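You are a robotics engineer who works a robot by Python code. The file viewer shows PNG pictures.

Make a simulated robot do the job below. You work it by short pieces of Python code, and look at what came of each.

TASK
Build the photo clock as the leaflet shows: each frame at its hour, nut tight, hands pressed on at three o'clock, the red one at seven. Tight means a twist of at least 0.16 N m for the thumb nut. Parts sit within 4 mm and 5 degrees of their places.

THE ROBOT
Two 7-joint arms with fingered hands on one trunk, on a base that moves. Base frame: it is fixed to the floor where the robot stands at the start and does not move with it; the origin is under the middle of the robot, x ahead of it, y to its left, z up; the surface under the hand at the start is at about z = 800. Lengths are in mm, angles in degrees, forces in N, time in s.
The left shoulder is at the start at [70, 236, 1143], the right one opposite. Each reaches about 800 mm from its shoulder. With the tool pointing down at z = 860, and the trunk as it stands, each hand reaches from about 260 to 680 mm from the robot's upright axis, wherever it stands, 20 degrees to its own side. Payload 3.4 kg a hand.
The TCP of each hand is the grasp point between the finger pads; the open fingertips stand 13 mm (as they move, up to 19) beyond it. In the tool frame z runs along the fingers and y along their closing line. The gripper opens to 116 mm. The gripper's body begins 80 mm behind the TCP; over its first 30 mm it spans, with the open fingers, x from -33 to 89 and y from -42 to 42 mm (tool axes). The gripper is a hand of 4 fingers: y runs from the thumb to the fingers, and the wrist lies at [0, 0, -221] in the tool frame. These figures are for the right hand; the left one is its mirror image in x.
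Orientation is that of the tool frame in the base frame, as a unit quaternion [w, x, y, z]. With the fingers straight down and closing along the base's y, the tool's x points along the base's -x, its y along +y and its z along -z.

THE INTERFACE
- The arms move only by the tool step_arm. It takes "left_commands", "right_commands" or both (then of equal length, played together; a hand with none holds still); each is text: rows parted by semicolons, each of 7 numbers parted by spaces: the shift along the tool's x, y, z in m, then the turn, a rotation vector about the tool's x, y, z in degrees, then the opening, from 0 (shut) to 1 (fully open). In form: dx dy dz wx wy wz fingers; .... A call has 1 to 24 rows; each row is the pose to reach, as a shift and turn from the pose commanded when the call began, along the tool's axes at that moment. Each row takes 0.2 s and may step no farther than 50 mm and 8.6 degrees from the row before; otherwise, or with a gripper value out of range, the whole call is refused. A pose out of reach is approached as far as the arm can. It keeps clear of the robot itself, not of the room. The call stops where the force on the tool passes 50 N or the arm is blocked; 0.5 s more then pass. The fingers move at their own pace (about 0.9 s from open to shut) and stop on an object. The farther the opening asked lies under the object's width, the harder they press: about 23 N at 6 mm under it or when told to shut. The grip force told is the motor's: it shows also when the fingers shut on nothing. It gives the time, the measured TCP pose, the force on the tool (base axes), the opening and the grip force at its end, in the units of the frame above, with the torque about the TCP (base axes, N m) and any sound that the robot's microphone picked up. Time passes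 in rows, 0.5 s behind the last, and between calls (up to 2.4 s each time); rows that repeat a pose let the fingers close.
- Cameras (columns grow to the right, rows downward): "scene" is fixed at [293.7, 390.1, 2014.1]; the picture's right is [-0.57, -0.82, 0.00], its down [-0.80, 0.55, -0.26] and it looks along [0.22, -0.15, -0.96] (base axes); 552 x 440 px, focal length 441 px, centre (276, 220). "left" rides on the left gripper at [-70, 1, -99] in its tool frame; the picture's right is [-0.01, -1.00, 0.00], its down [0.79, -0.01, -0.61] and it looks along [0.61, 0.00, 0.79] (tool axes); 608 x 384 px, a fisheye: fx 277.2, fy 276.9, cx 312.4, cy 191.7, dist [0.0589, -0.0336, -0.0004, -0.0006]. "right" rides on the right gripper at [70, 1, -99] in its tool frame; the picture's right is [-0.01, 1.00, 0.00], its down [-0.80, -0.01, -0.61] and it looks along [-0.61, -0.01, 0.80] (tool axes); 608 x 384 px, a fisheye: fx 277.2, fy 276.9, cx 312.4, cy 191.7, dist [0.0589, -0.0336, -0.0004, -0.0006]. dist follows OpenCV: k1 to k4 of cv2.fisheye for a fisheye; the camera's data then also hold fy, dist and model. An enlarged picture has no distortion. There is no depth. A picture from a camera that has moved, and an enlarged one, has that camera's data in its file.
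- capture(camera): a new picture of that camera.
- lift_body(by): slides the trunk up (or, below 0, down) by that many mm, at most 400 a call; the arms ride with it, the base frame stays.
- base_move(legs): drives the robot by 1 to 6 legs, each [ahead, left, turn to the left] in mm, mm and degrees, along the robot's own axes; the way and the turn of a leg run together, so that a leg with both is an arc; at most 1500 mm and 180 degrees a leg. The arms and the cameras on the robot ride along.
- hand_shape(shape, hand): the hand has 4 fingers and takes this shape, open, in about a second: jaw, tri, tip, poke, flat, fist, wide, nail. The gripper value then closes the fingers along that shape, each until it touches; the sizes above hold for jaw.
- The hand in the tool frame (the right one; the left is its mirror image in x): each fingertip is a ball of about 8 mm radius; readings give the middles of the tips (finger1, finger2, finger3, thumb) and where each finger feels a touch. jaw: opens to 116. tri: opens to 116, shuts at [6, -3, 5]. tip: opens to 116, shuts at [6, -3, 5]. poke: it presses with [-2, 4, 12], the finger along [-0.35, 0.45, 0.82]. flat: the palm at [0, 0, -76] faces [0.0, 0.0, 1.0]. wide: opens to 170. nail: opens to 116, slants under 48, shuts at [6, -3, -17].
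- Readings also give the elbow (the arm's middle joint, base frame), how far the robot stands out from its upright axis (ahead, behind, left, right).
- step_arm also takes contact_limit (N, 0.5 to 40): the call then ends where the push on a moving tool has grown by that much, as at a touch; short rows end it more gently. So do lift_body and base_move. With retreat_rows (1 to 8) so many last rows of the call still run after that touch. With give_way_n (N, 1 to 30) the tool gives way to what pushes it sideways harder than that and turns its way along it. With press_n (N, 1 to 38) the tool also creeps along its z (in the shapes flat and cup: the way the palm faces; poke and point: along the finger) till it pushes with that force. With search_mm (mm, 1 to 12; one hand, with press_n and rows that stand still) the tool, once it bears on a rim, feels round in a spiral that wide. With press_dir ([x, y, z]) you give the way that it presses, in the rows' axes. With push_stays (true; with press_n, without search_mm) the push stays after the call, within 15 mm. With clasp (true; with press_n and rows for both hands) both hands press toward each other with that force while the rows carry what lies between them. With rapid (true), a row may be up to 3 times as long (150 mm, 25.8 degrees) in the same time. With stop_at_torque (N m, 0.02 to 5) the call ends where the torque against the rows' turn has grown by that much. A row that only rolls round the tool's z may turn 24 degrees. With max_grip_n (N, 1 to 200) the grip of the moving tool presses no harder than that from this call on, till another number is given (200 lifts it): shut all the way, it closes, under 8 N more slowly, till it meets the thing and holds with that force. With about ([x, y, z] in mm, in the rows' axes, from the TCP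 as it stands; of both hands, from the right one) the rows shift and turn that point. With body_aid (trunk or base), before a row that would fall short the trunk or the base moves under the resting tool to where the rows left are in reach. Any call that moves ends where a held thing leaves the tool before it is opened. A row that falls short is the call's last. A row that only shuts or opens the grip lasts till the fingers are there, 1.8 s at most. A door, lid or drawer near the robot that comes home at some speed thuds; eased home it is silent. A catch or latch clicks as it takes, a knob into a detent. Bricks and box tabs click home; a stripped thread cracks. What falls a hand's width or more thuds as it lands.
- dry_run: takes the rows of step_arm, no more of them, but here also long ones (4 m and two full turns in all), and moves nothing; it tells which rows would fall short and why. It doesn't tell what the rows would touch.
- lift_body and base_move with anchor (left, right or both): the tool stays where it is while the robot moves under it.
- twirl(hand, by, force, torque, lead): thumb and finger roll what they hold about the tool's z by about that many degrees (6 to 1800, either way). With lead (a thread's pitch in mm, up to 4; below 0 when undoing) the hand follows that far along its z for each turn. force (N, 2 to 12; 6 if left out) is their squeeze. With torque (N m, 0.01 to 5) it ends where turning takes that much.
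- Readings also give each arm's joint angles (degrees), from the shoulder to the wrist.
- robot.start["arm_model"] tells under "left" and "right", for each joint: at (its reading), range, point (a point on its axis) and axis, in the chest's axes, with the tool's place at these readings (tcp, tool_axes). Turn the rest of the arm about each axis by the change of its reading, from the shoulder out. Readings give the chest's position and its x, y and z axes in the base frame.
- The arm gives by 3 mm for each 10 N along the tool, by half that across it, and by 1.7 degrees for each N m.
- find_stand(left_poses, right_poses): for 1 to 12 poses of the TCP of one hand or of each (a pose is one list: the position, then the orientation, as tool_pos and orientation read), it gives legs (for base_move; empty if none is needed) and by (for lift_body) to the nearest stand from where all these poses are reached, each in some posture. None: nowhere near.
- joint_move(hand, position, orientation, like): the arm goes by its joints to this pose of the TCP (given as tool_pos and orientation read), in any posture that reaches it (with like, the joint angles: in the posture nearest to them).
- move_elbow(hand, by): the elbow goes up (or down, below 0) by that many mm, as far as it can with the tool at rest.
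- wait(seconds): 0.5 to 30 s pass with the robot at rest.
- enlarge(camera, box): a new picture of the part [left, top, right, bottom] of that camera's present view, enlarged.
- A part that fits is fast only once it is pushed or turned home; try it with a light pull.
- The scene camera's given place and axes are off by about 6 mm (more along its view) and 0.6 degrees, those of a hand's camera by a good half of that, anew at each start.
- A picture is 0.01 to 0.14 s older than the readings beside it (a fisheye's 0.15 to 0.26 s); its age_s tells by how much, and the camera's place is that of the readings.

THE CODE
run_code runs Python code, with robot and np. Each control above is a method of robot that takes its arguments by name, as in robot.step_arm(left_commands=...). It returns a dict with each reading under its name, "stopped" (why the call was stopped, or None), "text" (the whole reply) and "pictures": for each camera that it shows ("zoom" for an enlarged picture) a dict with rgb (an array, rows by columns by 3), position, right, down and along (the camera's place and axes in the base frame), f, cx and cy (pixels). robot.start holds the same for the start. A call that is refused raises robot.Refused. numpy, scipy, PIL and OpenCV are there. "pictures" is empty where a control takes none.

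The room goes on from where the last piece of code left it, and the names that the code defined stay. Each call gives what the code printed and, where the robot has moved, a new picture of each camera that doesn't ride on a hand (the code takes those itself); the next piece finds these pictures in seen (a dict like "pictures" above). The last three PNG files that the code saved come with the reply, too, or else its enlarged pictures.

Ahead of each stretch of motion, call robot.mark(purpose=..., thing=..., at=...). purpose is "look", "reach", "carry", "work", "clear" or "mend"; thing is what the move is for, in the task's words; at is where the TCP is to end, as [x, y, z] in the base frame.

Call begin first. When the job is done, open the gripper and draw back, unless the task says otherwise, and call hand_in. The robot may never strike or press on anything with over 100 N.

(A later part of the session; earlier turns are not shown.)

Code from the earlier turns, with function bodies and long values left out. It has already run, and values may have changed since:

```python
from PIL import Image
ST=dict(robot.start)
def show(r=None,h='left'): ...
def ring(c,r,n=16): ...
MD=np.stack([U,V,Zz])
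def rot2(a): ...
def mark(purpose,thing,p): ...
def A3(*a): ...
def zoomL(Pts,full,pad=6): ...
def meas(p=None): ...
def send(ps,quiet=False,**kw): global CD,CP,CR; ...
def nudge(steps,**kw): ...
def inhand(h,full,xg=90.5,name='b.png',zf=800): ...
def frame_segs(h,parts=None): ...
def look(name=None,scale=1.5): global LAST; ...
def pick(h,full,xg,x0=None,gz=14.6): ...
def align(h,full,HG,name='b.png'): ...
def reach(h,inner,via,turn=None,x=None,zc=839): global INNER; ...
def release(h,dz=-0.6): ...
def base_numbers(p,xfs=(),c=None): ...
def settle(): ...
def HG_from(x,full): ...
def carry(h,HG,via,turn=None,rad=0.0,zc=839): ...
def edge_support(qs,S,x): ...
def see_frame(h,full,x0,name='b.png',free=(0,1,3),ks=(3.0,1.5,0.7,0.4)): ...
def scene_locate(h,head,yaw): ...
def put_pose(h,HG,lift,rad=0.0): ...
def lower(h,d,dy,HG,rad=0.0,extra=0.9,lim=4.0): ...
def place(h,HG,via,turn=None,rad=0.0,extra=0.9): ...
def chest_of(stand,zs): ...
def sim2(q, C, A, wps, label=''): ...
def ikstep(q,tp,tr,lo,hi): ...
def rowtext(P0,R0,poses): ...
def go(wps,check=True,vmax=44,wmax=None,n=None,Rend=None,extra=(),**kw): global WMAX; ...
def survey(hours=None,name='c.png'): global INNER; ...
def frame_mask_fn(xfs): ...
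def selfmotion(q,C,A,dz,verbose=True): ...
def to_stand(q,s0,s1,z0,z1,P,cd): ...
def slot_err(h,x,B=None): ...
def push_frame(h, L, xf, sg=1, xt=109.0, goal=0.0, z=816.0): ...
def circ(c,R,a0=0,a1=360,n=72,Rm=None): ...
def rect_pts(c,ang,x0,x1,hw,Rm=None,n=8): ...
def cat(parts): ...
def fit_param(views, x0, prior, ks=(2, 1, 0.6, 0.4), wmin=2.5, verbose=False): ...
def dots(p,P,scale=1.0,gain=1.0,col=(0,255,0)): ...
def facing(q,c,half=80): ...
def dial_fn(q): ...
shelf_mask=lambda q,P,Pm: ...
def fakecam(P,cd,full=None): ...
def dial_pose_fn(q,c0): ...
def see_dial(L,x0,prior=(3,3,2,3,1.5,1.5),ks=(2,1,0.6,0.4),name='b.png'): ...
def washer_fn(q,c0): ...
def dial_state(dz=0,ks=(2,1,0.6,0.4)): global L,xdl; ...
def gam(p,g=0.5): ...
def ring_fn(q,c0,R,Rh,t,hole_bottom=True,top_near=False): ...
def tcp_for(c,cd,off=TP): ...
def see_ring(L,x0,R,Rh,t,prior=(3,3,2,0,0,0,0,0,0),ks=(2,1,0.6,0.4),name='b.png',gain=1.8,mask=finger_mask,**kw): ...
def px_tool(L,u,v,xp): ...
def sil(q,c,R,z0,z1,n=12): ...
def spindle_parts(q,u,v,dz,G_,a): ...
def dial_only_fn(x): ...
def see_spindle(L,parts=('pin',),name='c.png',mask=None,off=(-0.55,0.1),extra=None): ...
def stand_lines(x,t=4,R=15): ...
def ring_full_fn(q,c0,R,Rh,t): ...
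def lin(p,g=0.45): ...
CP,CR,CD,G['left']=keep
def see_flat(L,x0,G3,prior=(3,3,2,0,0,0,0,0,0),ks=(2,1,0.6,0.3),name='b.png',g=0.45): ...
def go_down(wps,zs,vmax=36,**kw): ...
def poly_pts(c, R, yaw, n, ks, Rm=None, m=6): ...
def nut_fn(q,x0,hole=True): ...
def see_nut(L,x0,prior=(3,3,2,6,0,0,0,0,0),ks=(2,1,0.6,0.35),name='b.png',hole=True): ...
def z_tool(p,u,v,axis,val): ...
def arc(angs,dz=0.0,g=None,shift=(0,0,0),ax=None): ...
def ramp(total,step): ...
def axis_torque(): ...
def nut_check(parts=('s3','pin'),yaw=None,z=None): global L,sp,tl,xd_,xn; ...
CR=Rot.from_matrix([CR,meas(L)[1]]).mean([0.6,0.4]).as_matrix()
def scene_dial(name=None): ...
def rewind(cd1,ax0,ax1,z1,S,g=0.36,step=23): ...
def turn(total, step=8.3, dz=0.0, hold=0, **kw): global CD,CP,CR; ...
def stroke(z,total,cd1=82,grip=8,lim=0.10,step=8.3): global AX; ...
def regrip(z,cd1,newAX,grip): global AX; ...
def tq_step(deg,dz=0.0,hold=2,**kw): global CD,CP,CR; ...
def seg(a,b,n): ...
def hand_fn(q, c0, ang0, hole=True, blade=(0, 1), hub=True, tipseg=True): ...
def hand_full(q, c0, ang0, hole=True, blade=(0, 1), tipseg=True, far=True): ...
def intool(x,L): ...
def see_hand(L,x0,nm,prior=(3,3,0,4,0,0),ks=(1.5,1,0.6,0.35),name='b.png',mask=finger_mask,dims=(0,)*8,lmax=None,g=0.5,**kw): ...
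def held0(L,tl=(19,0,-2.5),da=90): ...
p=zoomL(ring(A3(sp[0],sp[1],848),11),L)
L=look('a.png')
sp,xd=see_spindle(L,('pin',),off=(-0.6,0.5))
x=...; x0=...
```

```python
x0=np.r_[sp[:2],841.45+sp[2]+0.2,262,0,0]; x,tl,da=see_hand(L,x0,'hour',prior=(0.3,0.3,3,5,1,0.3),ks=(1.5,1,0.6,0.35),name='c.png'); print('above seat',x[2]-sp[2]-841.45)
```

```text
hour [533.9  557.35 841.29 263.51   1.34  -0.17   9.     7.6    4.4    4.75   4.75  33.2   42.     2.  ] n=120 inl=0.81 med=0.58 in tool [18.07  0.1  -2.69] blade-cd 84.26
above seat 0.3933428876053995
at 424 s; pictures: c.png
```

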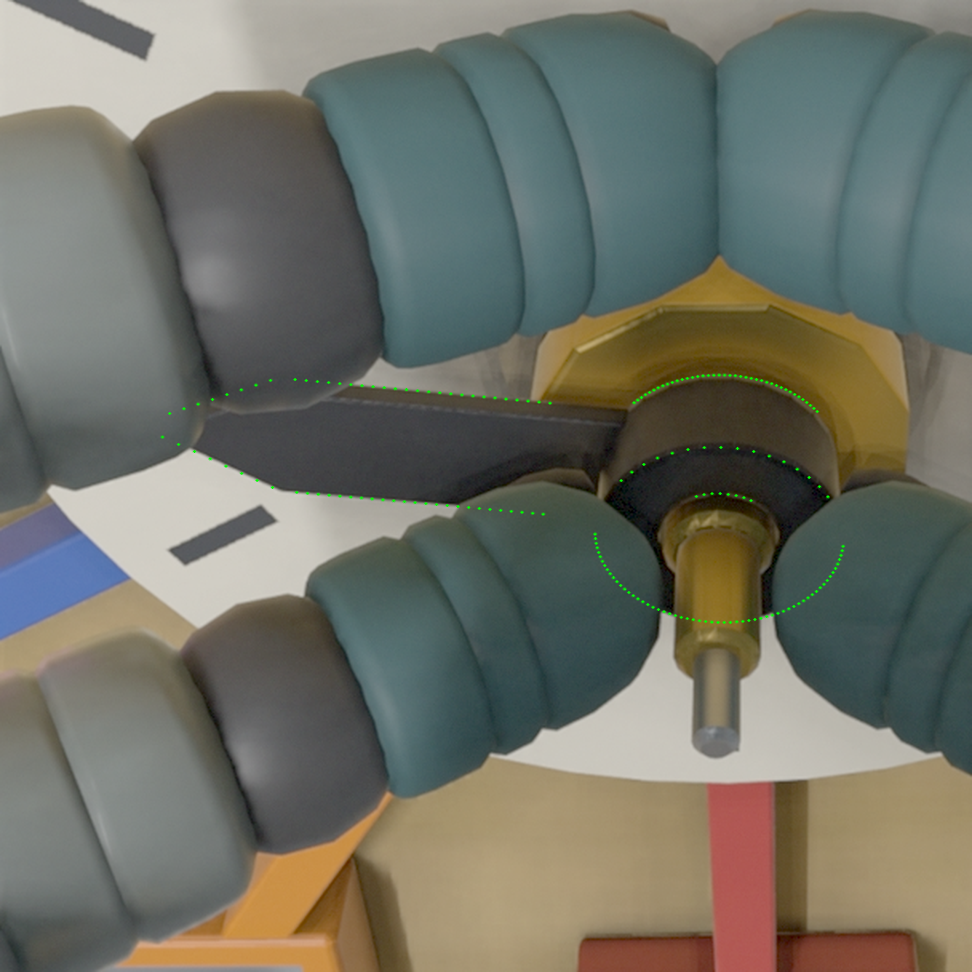

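```python
AX=A3(18.1,0.1,0)
r,done=turn(7.0,step=1.8,hold=2,stop_at_torque=0.12); show(r); print(ST['left_fingertips'])
L=look('a.png')
sp,xd=see_spindle(L,('pin',),off=(-0.6,0.5),name=None)
for a0,nm in((263.5,'b.png'),(269.5,'c.png')):
    x0=np.r_[sp[:2],841.45+sp[2]+0.3,a0,0,0]; x,tl,da=see_hand(L,x0,'hour',prior=(0.3,0.3,3,5,1,0.3),ks=(2,1.5,1,0.6,0.35),name=nm)
```

```text
forecast: rows 5 shelf clearance 101 at [ 515.  555. 1059.] max v 597 q7 -90..-83 end q [ 68. 140. -81. 113. 103. -79. -83.] elbow [ 216.  528. 1112.] err 0.0
  turned 7.0 F [0.2, -0.8, 0.3] T [0.01, -0.01, -0.03] axis torque -0.016 None
t=425.0 stop=None uvz=[515.38 555.6  838.8 ] cd=-174.00 tilt=0.26 w=1.8 gf=8.2 F=[0.2, -0.8, 0.3] T=[0.01, -0.01, -0.03]
   q [68.2, 140.3, -81.2, 112.8, 103.2, -78.6, -83.8] elbow [ 214.  528. 1115.] chest z 1038.6
   | left_mean force: [0.42, -1.06, 0.78]
   | left_touch: [-, [18.5, 9.3, -8.1], [21.8, -8.6, -8.3], -]
   | left joints allow a turn about the tool's z of: [90.0, -270.0]
[[-18.9, 6.1, -19.3], [18.6, 12.2, -17.1], [18.7, -11.2, -17.1], [-18.9, -5.4, -19.0]]
look: tcp [514.77 555.29 838.99] cd -174.01 | off from commanded [-0.2  -0.    1.39] [ 0.25 -0.16 -0.56]
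dial [533.59 556.28 814.15   0.18   0.06   0.13] n=172 inl=0.90 med=0.41
spindle [532.77 556.77] dz 0.15 n=48 inl=0.58 med=1.11 from dial [-0.83  0.49]
hour [532.79 557.17 842.31 262.6    0.91   0.05   9.     7.6    4.4    4.75   4.75  33.2   42.     2.  ] n=117 inl=0.77 med=0.78 in tool [18.41 -0.11 -3.17] blade-cd 76.61
hour [532.74 557.08 842.4  268.64   0.33   0.16   9.     7.6    4.4    4.75   4.75  33.2   42.     2.  ] n=93 inl=0.77 med=0.79 in tool [18.35 -0.03 -3.27] blade-cd 82.65
at 425 s; pictures: scene, a.png, b.png, c.png
```

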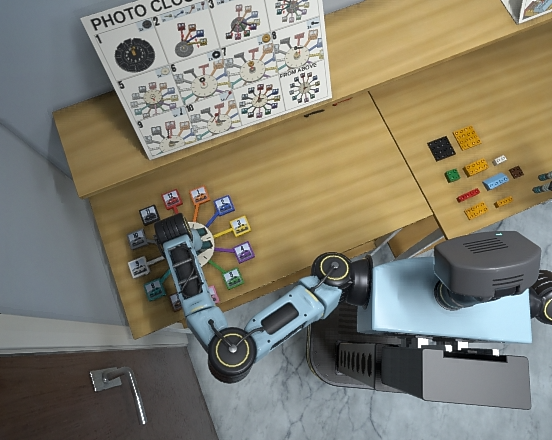

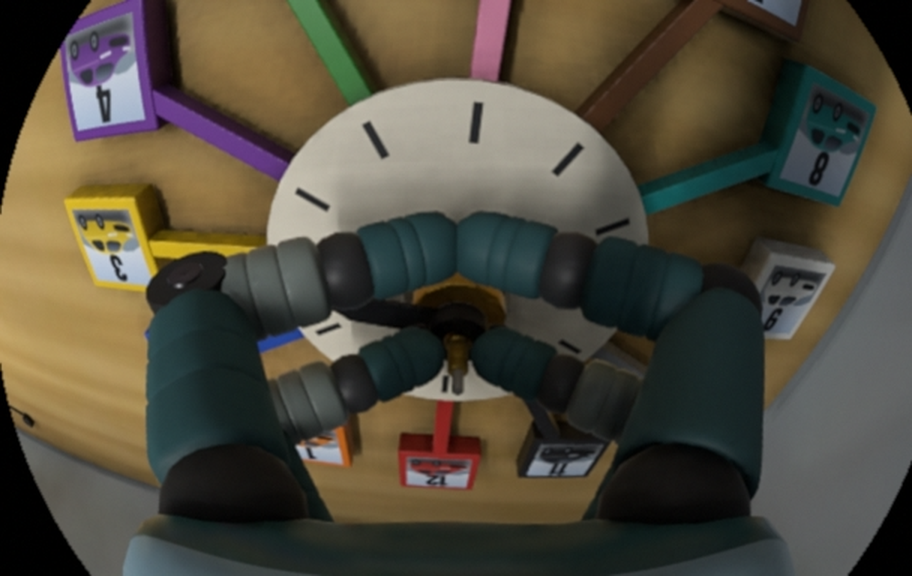

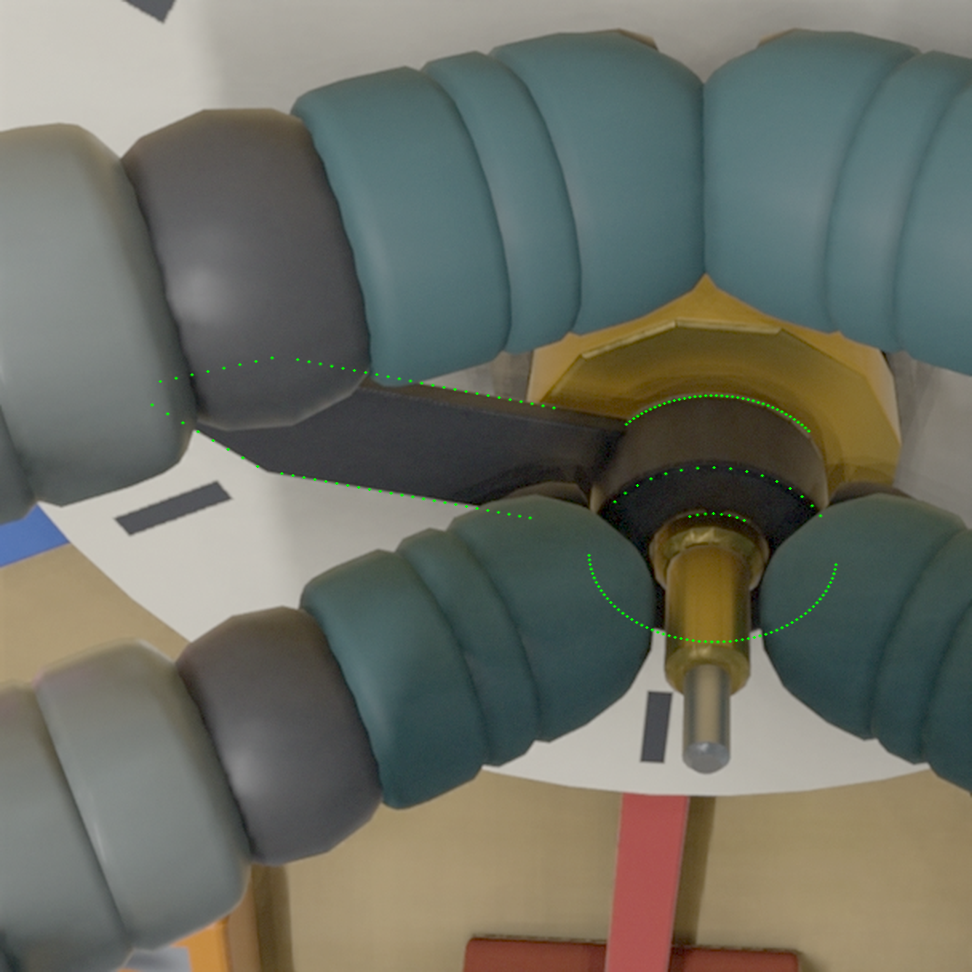

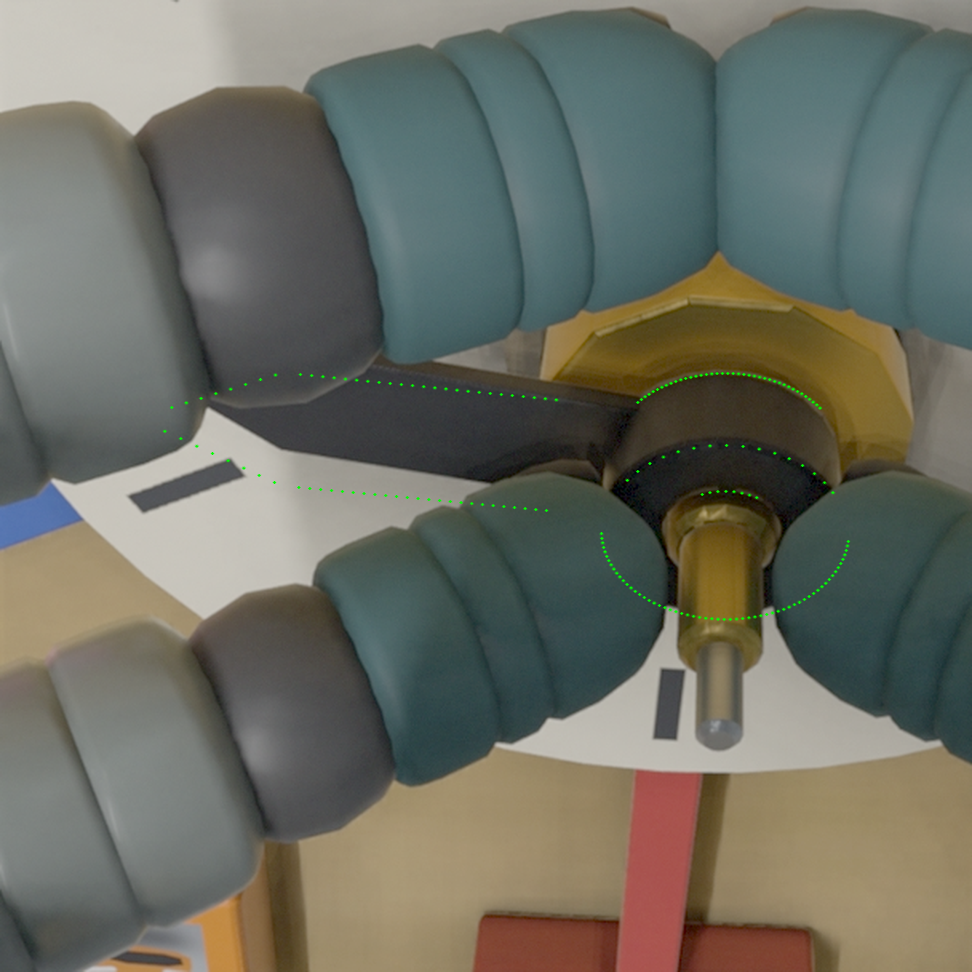

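```python
r=nudge([(0,0,0,0,0.0)]*3,max_grip_n=22); print(ST['left_fingertips'])
r,done=turn(7.0,step=1.8,hold=2,stop_at_torque=0.12); show(r); print(ST['left_fingertips'])
L=look('a.png')
sp,xd=see_spindle(L,('pin',),off=(-0.6,0.5),name=None)
for a0,nm in((263,'b.png'),(268,'c.png')):
    x0=np.r_[sp[:2],841.45+sp[2]+0.3,a0,0,0]; x,tl,da=see_hand(L,x0,'hour',prior=(0.3,0.3,3,5,1,0.3),ks=(2,1.5,1,0.6,0.35),name=nm)
```

```text
t=425.7 stop=None uvz=[515.38 555.6  838.8 ] cd=-174.00 tilt=0.26 w=1.0 gf=22.0 F=[0.1, -1.0, 0.6] T=[-0.01, 0.01, -0.03]
   q [68.2, 140.3, -81.2, 112.8, 103.2, -78.6, -83.8] elbow [ 214.  528. 1115.] chest z 1038.6
   | left_mean force: [0.51, -1.6, 0.75]
   | left_touch: [-, [17.8, 9.8, -7.5], [22.1, -9.3, -7.8], -]
   | left joints allow a turn about the tool's z of: [90.0, -270.0]
   cmd [514.97 555.29 837.6 ] -173.45
[[-19.0, 5.1, -19.3], [18.6, 12.2, -17.1], [18.7, -11.2, -17.1], [-19.3, -5.4, -20.1]]
forecast: rows 5 shelf clearance 101 at [ 515.  553. 1059.] max v 595 q7 -82..-76 end q [ 67. 140. -81. 113. 104. -78. -76.] elbow [ 217.  527. 1114.] err 0.0
  turned 7.0 F [-0.3, -2.3, 0.6] T [0.01, -0.02, -0.09] axis torque -0.049 None
t=427.6 stop=None uvz=[514.56 552.58 839.1 ] cd=-167.01 tilt=0.32 w=0.8 gf=22.2 F=[-0.3, -2.3, 0.6] T=[0.01, -0.02, -0.09]
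   q [67.5, 140.5, -81.0, 113.4, 103.5, -77.9, -76.5] elbow [ 214.  528. 1113.] chest z 1038.6
   | left_mean force: [0.66, -2.13, 0.59]
   | left_touch: [-, [17.5, 8.9, -7.5], [23.5, -8.2, -8.1], -]
   | left joints allow a turn about the tool's z of: [90.0, -260.0]
[[-19.0, 5.1, -19.3], [19.5, 11.3, -17.6], [18.7, -11.2, -17.1], [-19.3, -5.4, -20.1]]
look: tcp [514.91 553.15 838.91] cd -167.07 | off from commanded [-0.43  0.03  1.31] [ 0.27 -0.16 -0.62]
dial [534.16 556.79 813.99   0.03   0.15   0.06] n=137 inl=0.91 med=0.39
spindle [533.48 557.35] dz -0.01 n=48 inl=0.58 med=1.06 from dial [-0.67  0.57]
hour [533.36 557.56 842.02 262.61   0.65  -0.06   9.     7.6    4.4    4.75   4.75  33.2   42.     2.  ] n=110 inl=0.69 med=1.03 in tool [18.78 -0.   -3.11] blade-cd 69.73
hour [533.42 557.68 842.12 262.47   0.73   0.01   9.     7.6    4.4    4.75   4.75  33.2   42.     2.  ] n=110 inl=0.75 med=0.80 in tool [18.86 -0.1  -3.22] blade-cd 69.59
at 428 s; pictures: scene, a.png, b.png, c.png
```

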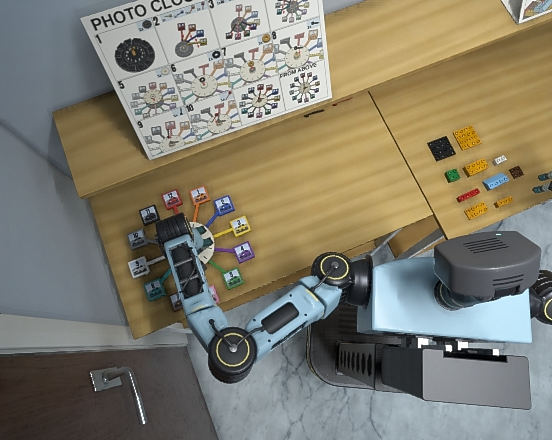

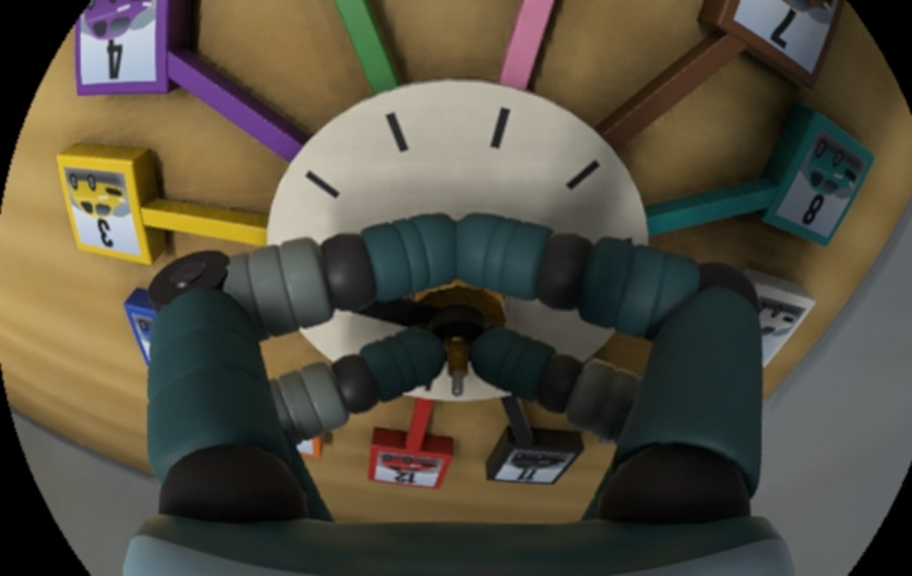

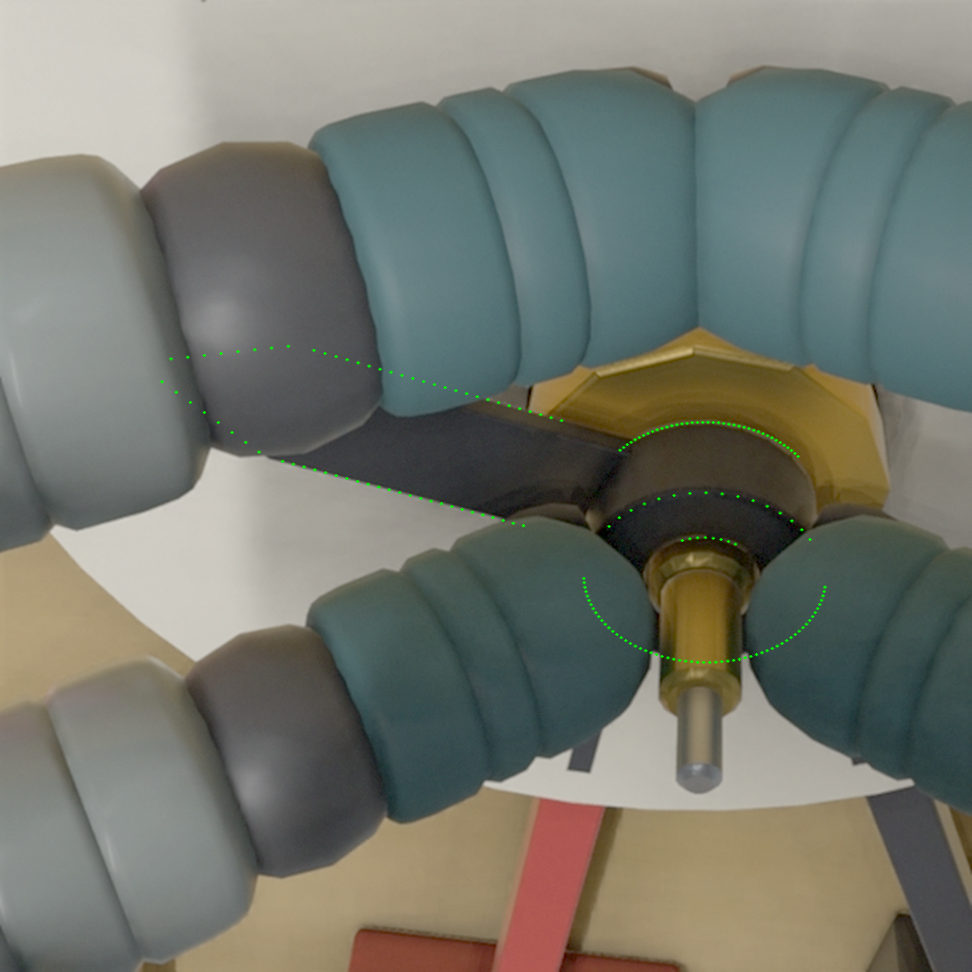

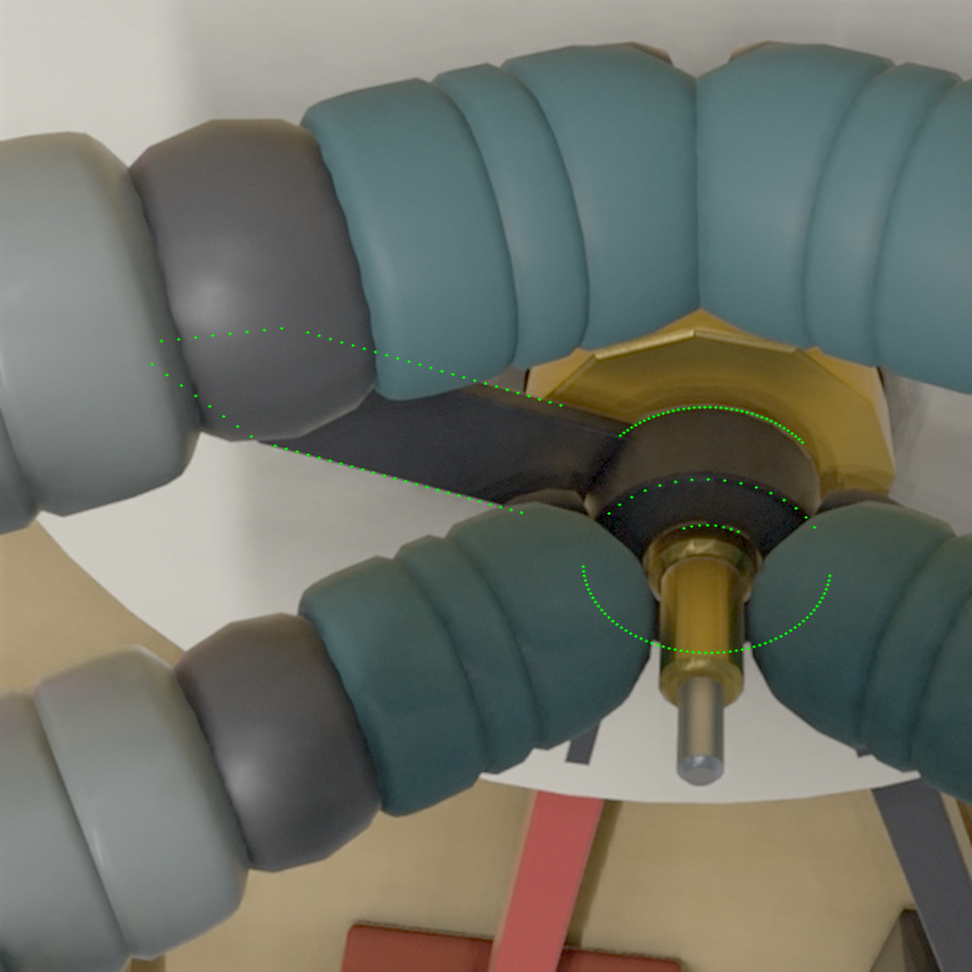

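```python
r,done=turn(-13.0,step=4.5,hold=1); print(ST['left_touch'],ST['left_fingertips'])
for dz in(2.0,1.5,1.5):
    r=nudge([(0,0,dz*0.5,0),(0,0,dz,0),(0,0,dz,0),(0,0,dz,0)],quiet=True); ex=[l for l in r['text'].split('\n') if 'heard' in l]
    print(round(CP[2],1),meas()[0].round(1),'F',ST['left_contact_force'],r.get('left_mean force'),ST['left_touch'],ex,r['stopped'])
    Fz=r['left_mean force'][2]
    if ex or r['stopped'] or Fz<-7 or ST['left_touch'][1] is None or ST['left_touch'][1][2]<-11: break
print(ST['left_fingertips'])
L=look('a.png')
sp,xd=see_spindle(L,('pin',),off=(-0.6,0.5),name=None)
x0=np.r_[sp[:2],841.45+sp[2]+0.6,263,0,0]; x,tl,da=see_hand(L,x0,'hour',prior=(0.3,0.3,3,5,1,0.3),ks=(2,1.5,1,0.6,0.35)); print('above seat',x[2]-sp[2]-841.45)
```

```text
forecast: rows 4 shelf clearance 101 at [ 515.  554. 1059.] max v 596 q7 -90..-78 end q [ 69. 140. -82. 112. 103. -79. -90.] elbow [ 216.  528. 1111.] err 0.0
  turned -13.0 F [0.9, -1.4, 0.4] T [0.0, -0.01, 0.01] axis torque 0.032 None
[None, [20.8, 8.1, -8.0], [20.6, -7.7, -7.4], None] [[-19.0, 5.1, -19.3], [19.5, 11.3, -17.6], [18.7, -11.2, -17.1], [-19.3, -5.4, -20.1]]
839.6 [516.5 557.3 840.6] F [-0.4, -0.1, 0.1] [-0.25, -0.08, 0.23] [None, [19.8, 7.7, -7.6], [20.1, -7.6, -7.3], None] [] None
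841.1 [515.9 556.4 841.9] F [-1.5, -1.6, -0.3] [-0.35, -1.09, -0.49] [None, [20.0, 7.8, -8.2], [19.5, -7.7, -7.8], None] [] None
842.6 [515.9 557.4 844.4] F [0.1, -0.1, -0.8] [-0.5, -0.42, -0.18] [None, [19.9, 7.8, -7.7], [19.8, -7.8, -8.4], None] [] None
[[-19.0, 5.1, -19.3], [19.5, 11.3, -17.6], [18.7, -11.2, -17.1], [-19.3, -5.4, -20.1]]
look: tcp [515.79 558.38 843.81] cd -179.79 | off from commanded [0.93 1.2  1.21] [ 0.21 -0.22 -0.34]
dial [534.8  558.37 814.6   -0.07  -0.03  -0.04] n=198 inl=0.87 med=0.38
spindle [534.01 558.99] dz 0.6 n=48 inl=0.79 med=1.07 from dial [-0.79  0.62]
hour [534.05 557.57 844.84 253.08   2.07  -0.11   9.     7.6    4.4    4.75   4.75  33.2   42.     2.  ] n=99 inl=0.62 med=1.18 in tool [18.32  1.31 -1.21] blade-cd 72.9
above seat 2.7882704041635407
at 432 s; pictures: scene, a.png, b.png
```

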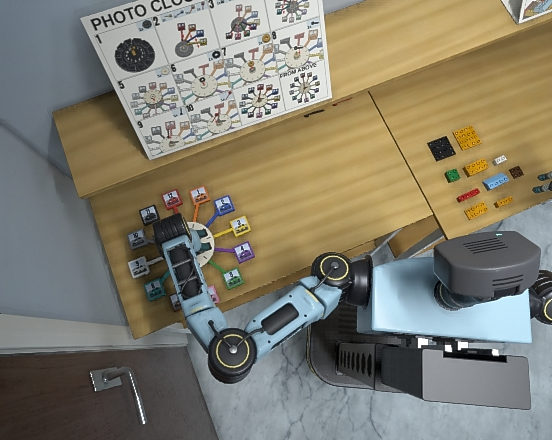

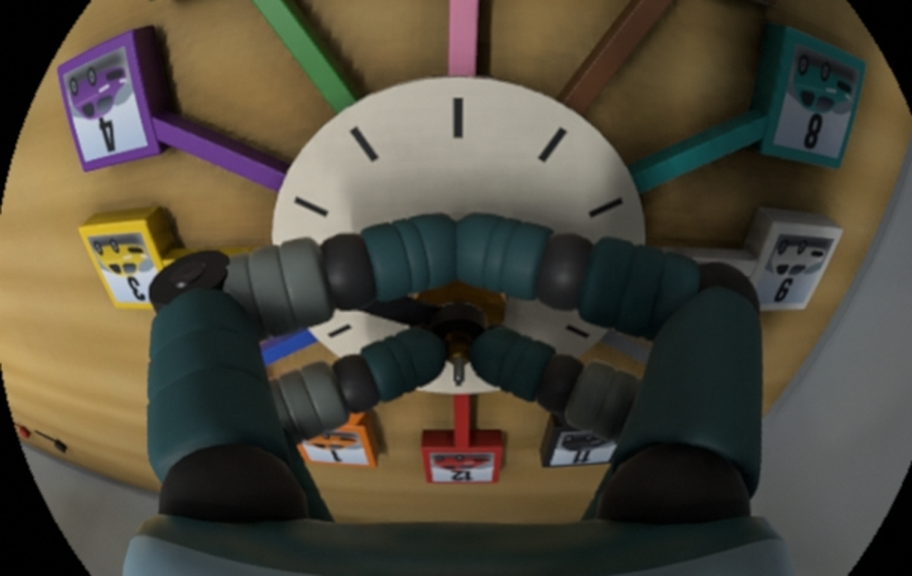

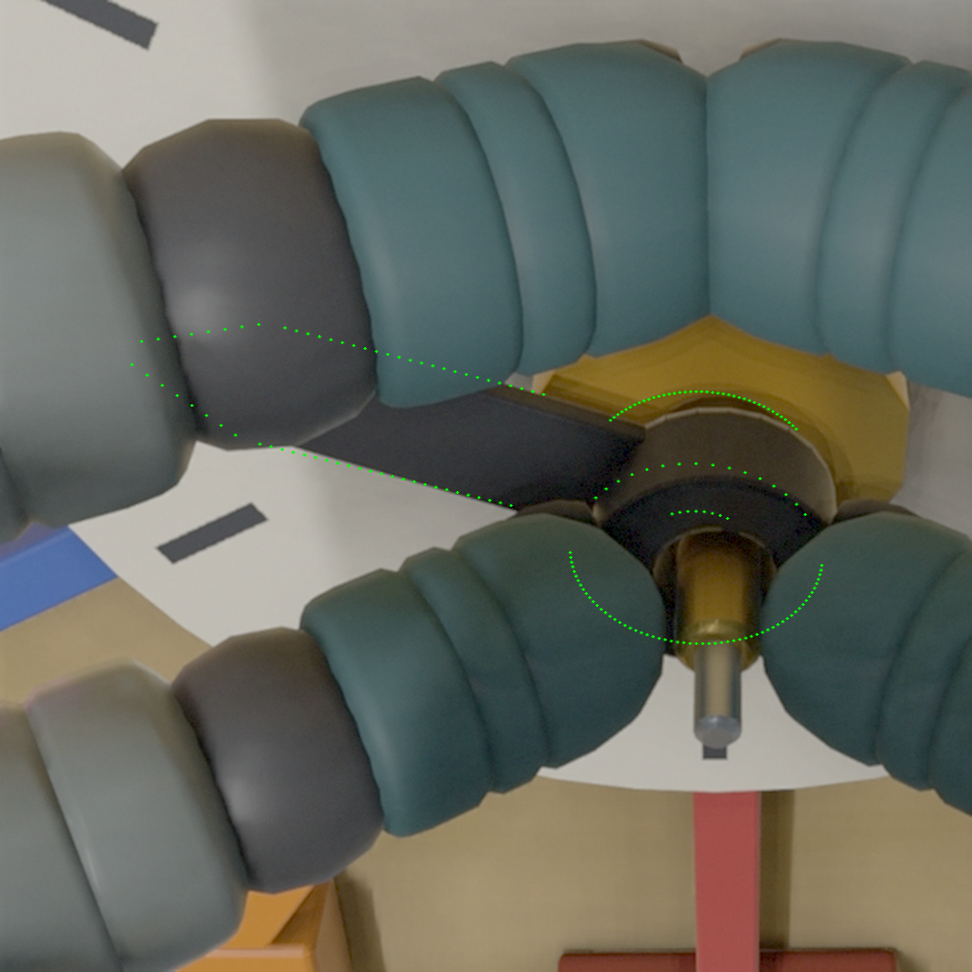

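```python
for a0,nm in((240,'a.png'),(247,'b.png')):
    x0=np.r_[sp[:2],841.45+sp[2]+4.5,a0,0,0]; x,tl,da=see_hand(L,x0,'hour',prior=(0.4,0.4,3,5,2,2),ks=(2,1.5,1,0.6,0.35),name=nm,g=0.4); print('above seat',x[2]-sp[2]-841.45)
```

```text
hour [533.86 558.69 846.81 247.99   0.33   0.24   9.     7.6    4.4    4.75   4.75  33.2   42.     2.  ] n=101 inl=0.79 med=0.44 in tool [18.14  0.18 -3.18] blade-cd 67.81
above seat 4.759944977391001
hour [533.83 558.77 846.89 248.22   0.56   0.09   9.     7.6    4.4    4.75   4.75  33.2   42.     2.  ] n=101 inl=0.77 med=0.46 in tool [18.11  0.1  -3.26] blade-cd 68.04
above seat 4.8447712270865395
at 432 s; pictures: a.png, b.png
```

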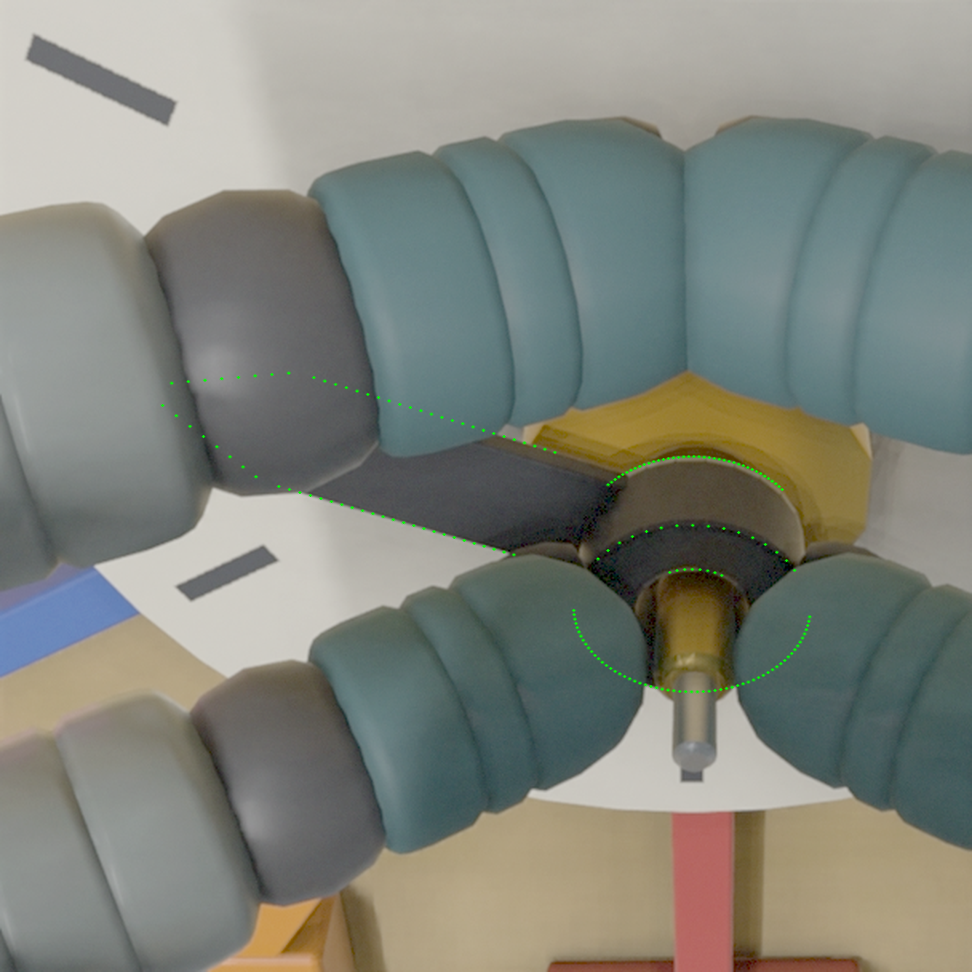

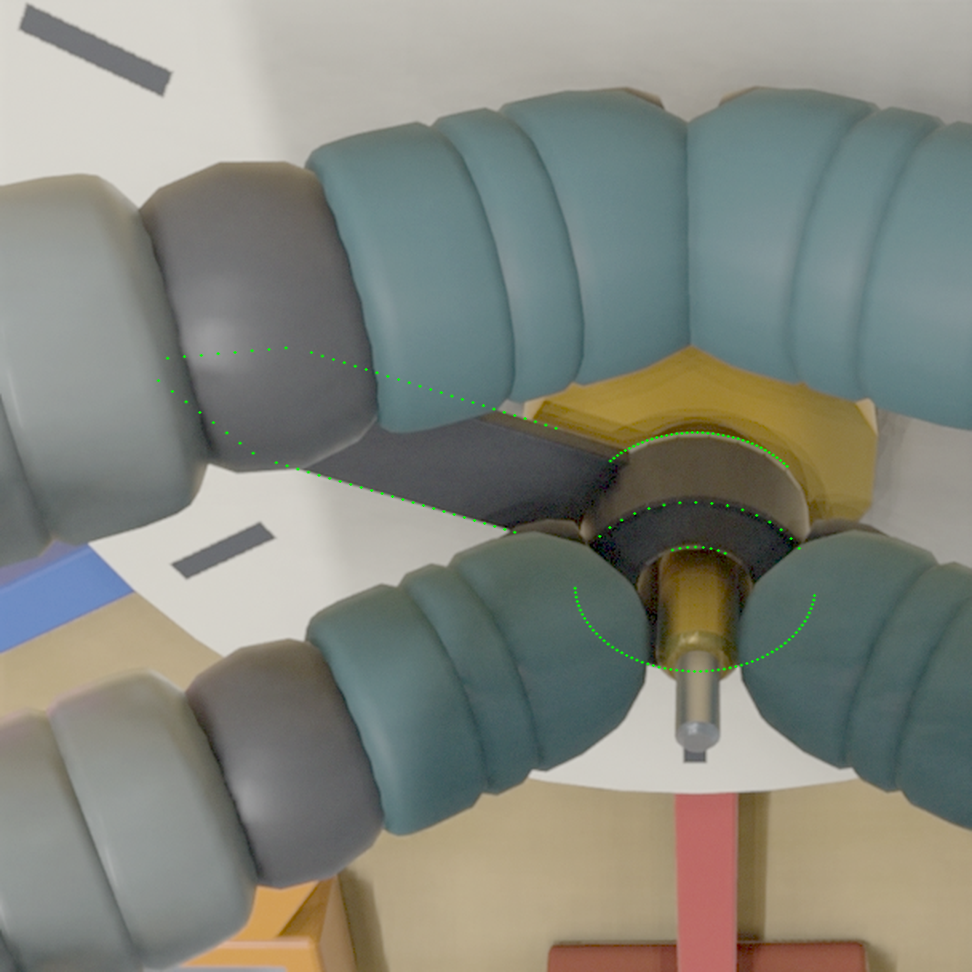

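```python
AX=A3(18.2,0.1,0)
r,done=turn(22.0,step=6,dz=1.2,hold=2); show(r)
L=look('a.png')
sp,xd=see_spindle(L,('pin',),off=(-0.7,0.6),name=None)
x0=np.r_[sp[:2],841.45+sp[2]+6,270,0,0]; x,tl,da=see_hand(L,x0,'hour',prior=(0.4,0.4,3,5,2,2),ks=(2,1.5,1,0.6,0.35),g=0.4); print('above seat',x[2]-sp[2]-841.45,'blade-dial',x[3]-xd[3])
```

```text
forecast: rows 5 shelf clearance 97 at [ 516.  550. 1065.] max v 595 q7 -87..-67 end q [ 66. 141. -80. 113. 105. -78. -67.] elbow [ 217.  525. 1120.] err 0.0
  turned 22.0 F [-2.1, -1.2, -0.3] T [0.01, -0.01, -0.03] axis torque -0.016 None
t=433.3 stop=None uvz=[516.45 550.82 844.8 ] cd=-157.83 tilt=0.41 w=0.8 gf=22.2 F=[-2.1, -1.2, -0.3] T=[0.01, -0.01, -0.03]
   q [65.9, 140.7, -79.5, 113.6, 104.7, -77.7, -67.0] elbow [ 217.  526. 1120.] chest z 1038.6
   | left_mean force: [-0.6, -1.57, 0.2]
   | left_touch: [-, [19.8, 7.1, -8.2], [19.6, -8.7, -8.2], -]
   | left joints allow a turn about the tool's z of: [100.0, -250.0]
look: tcp [516.95 549.6  843.8 ] cd -157.82 | off from commanded [ 0.74 -0.77  0.  ] [ 0.29 -0.25 -0.37]
dial [535.   555.01 812.52   0.83   0.15   0.07] n=162 inl=0.91 med=0.40
spindle [534.36 555.44] dz -1.48 n=48 inl=0.56 med=0.95 from dial [-0.64  0.43]
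hour [534.03 555.64 846.58 269.22  -0.64   0.08   9.     7.6    4.4    4.75   4.75  33.2   42.     2.  ] n=101 inl=0.81 med=0.41 in tool [18.11  0.28 -3.1 ] blade-cd 67.04
above seat 6.612783788389152 blade-dial 268.39442247254397
at 433 s; pictures: scene, a.png, b.png
```

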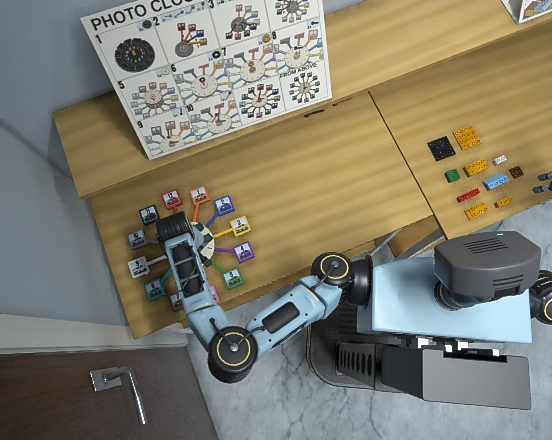

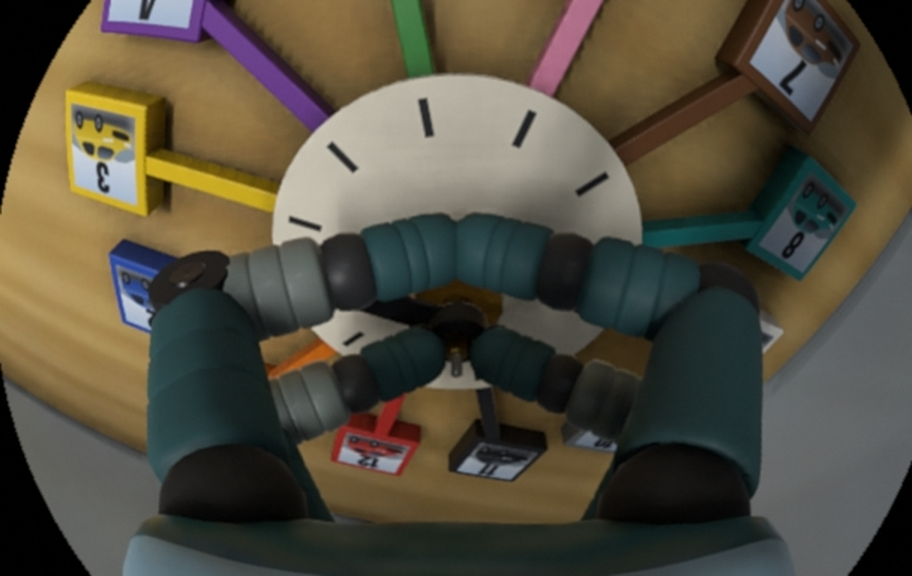

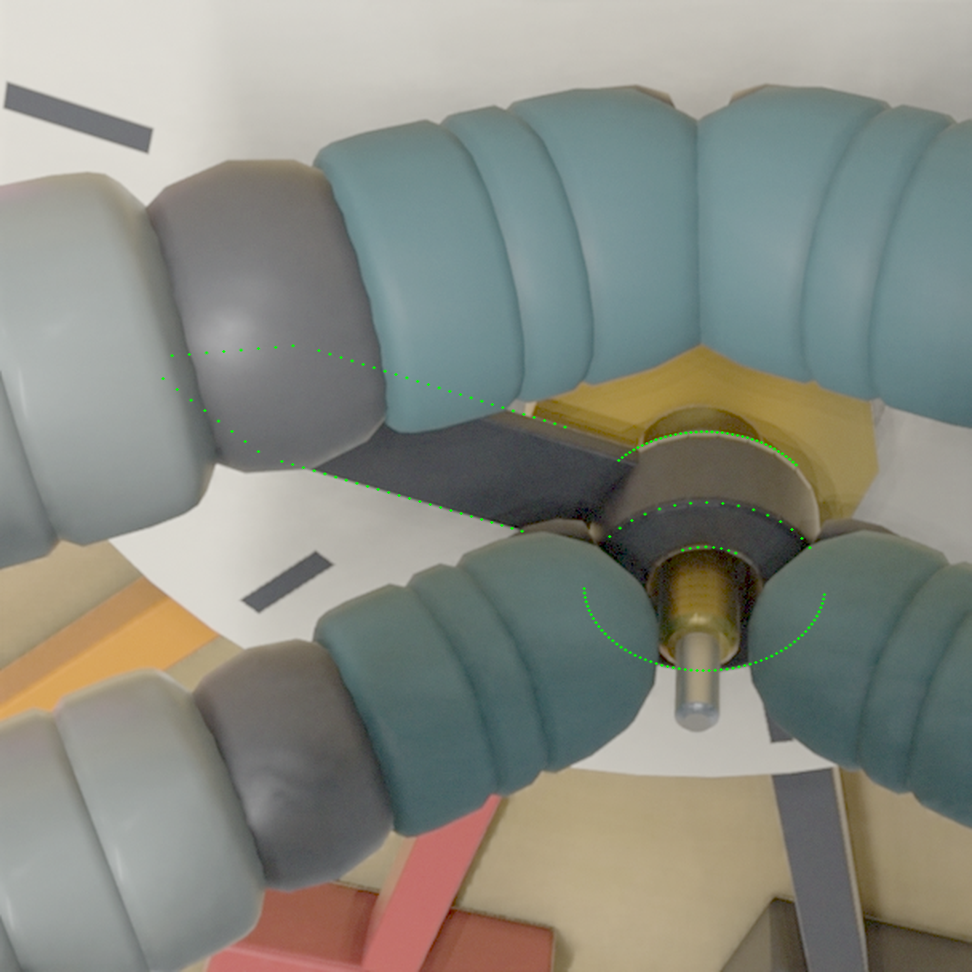

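```python
mark('work','short black hour hand',(CP[0],CP[1],836))
Fd=MD@np.array(r['left_mean force']); print(Fd.round(2)); sh=Fd[:2]*0.25
a=1.0; Sx=CP+CR@AX; R2=rot2(a)@CR; P2=Sx-R2@AX+A3(sh[0],sh[1],0)
r=send([(P2+A3(0,0,z),R2,0.0) for z in(-1,-2.5,-4,-5.2,-6.2,-7,-7.7,-8.4,-9,-9.6,-9.6,-9.6)],contact_limit=5.0)
L=look('a.png')
sp,xd=see_spindle(L,('pin',),off=(-0.7,0.6),name=None)
x0=np.r_[sp[:2],841.45+sp[2]+0.5,270,0,0]; x,tl,da=see_hand(L,x0,'hour',prior=(0.4,0.4,3,5,2,2),ks=(2,1.5,1,0.6,0.35),g=0.4); print('above seat',x[2]-sp[2]-841.45,'blade-dial',x[3]-xd[3])
```

```text
[-0.27 -1.66  0.2 ]
t=435.7 stop=stopped in row 9 (left hand): the force on the tool changed by as much as was asked; the commanded pose now lies on the row's line, as far along as the tool got uvz=[515.97 548.68 838.7 ] cd=-156.68 tilt=0.57 w=0.8 gf=21.8 F=[1.1, -0.9, 1.5] T=[0.01, -0.01, -0.02]
   q [65.8, 140.5, -80.4, 113.9, 104.3, -76.8, -65.8] elbow [ 218.  526. 1120.] chest z 1038.6
   | left_touch: [-, [20.3, 8.0, -7.7], [19.9, -8.6, -8.2], -]
   | left joints allow a turn about the tool's z of: [100.0, -250.0]
   | heard: snap
   | stopped in row 9 (left hand): the force on the tool changed by as much as was asked; the commanded pose now lies on the row's line, as far along as the tool got
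   cmd [515.97 548.68 838.7 ] -156.68
look: tcp [516.53 549.54 838.84] cd -156.83 | off from commanded [0.56 0.86 0.14] [ 0.43 -0.26 -0.38]
dial [534.59 556.52 813.99  -0.07   0.08   0.01] n=166 inl=0.91 med=0.40
spindle [533.95 557.01] dz -0.01 n=48 inl=0.56 med=0.93 from dial [-0.64  0.49]
hour [533.66 557.25 842.79 270.29   2.     3.67   9.     7.6    4.4    4.75   4.75  33.2   42.     2.  ] n=108 inl=0.55 med=1.38 in tool [18.44 -0.15 -3.77] blade-cd 67.22
above seat 1.3442019725308683 blade-dial 270.35909949243546
at 436 s; pictures: scene, a.png, b.png
```

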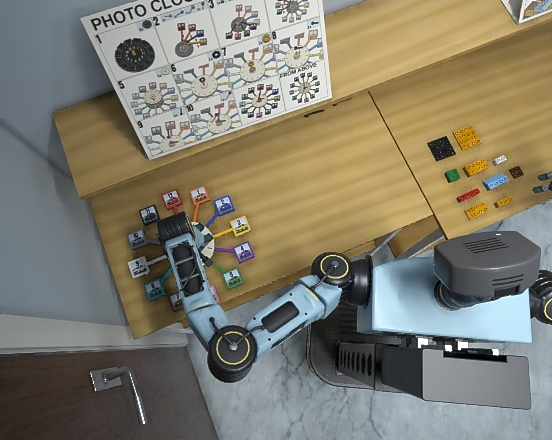

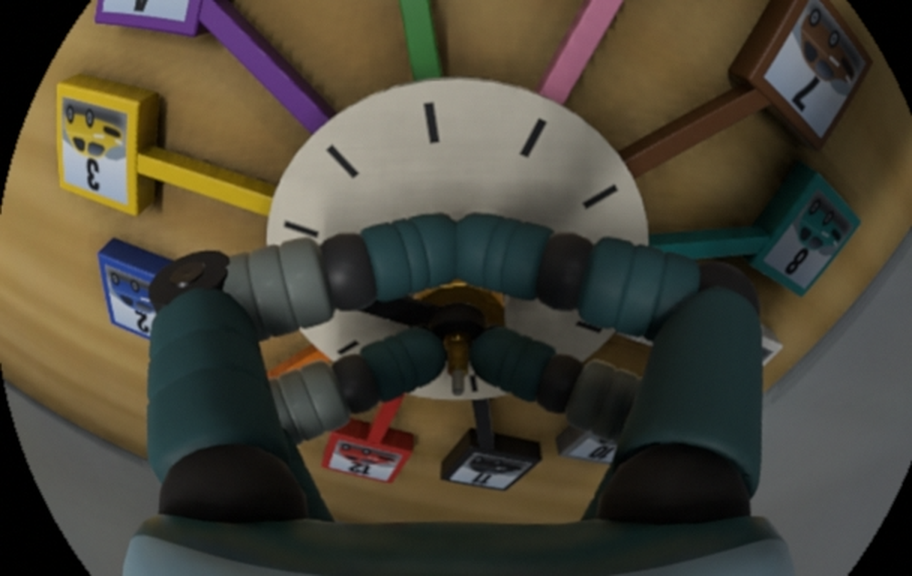

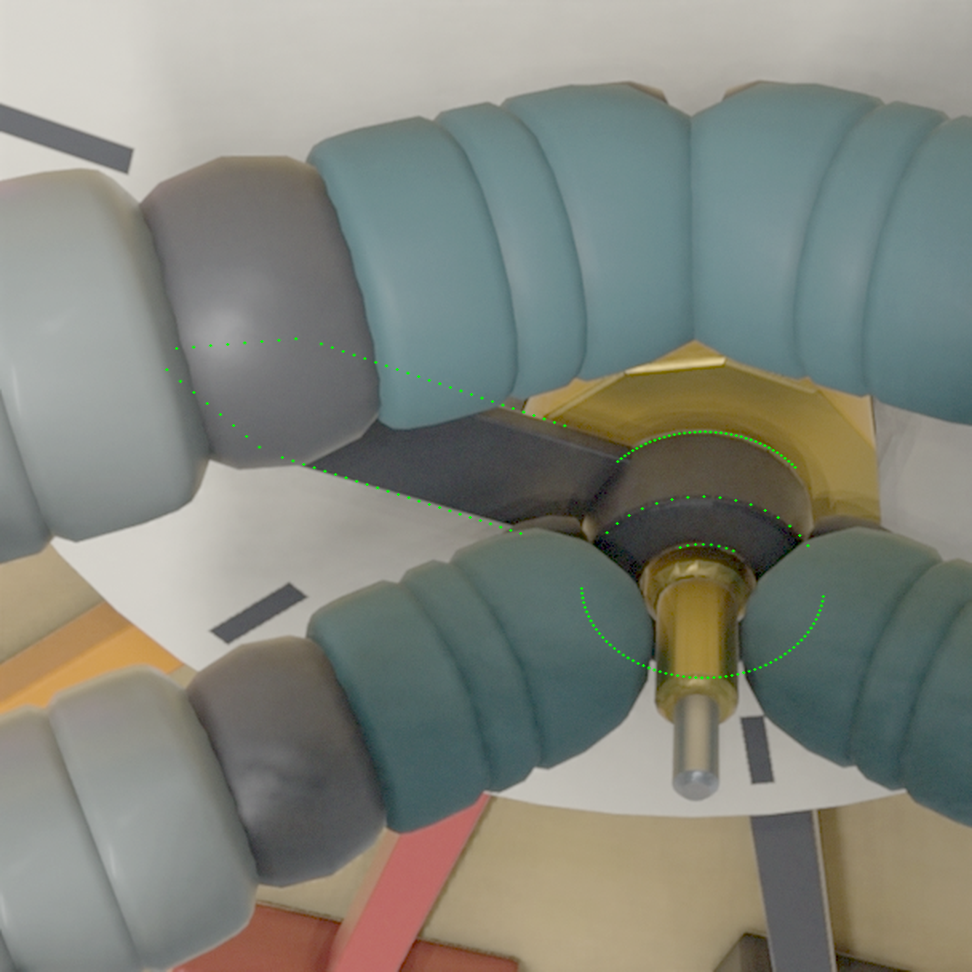

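```python
def pull(zs=(0.6,1.2,1.8,1.8,1.8,1.8),lim=4.0):
    r=nudge([(0,0,z,0) for z in zs],contact_limit=lim); return r
r=pull()
L=look('a.png')
sp,xd=see_spindle(L,('pin',),off=(-0.7,0.6),name=None)
x0=np.r_[sp[:2],841.45+sp[2]+0.5,270,0,0]; x,tl,da=see_hand(L,x0,'hour',prior=(0.3,0.3,3,5,1,0.3),ks=(2,1.5,1,0.6,0.35),g=0.4); print('above seat',x[2]-sp[2]-841.45,'blade-dial',x[3]-xd[3])
```

```text
t=437.2 stop=stopped in row 5 (left hand): the force on the tool changed by as much as was asked; the commanded pose now lies on the row's line, as far along as the tool got uvz=[515.85 548.76 839.  ] cd=-156.68 tilt=0.36 w=0.7 gf=21.9 F=[0.7, -2.2, -1.7] T=[-0.02, 0.04, 0.0]
   q [65.7, 140.5, -80.3, 113.8, 104.4, -77.0, -65.8] elbow [ 219.  528. 1121.] chest z 1038.6
   | left_mean force: [0.21, -1.69, -3.09]
   | left_touch: [-, [19.9, 9.5, -8.0], [20.2, -8.2, -8.2], -]
   | left joints allow a turn about the tool's z of: [100.0, -250.0]
   | stopped in row 5 (left hand): the force on the tool changed by as much as was asked; the commanded pose now lies on the row's line, as far along as the tool got
   cmd [515.85 548.76 839.  ] -156.68
look: tcp [516.77 548.77 838.87] cd -156.83 | off from commanded [ 0.92  0.01 -0.13] [ 0.3  -0.06 -0.38]
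dial [535.12 555.27 813.65  -0.05  -0.02  -0.03] n=166 inl=0.91 med=0.41
spindle [534.31 555.75] dz -0.35 n=48 inl=0.79 med=0.97 from dial [-0.81  0.48]
hour [534.2  556.03 841.84 270.1   -0.01   0.03   9.     7.6    4.4    4.75   4.75  33.2   42.     2.  ] n=105 inl=0.73 med=0.99 in tool [18.52 -0.01 -2.96] blade-cd 67.03
above seat 0.7381193349636987 blade-dial 270.15178909370337
at 437 s; pictures: scene, a.png, b.png
```

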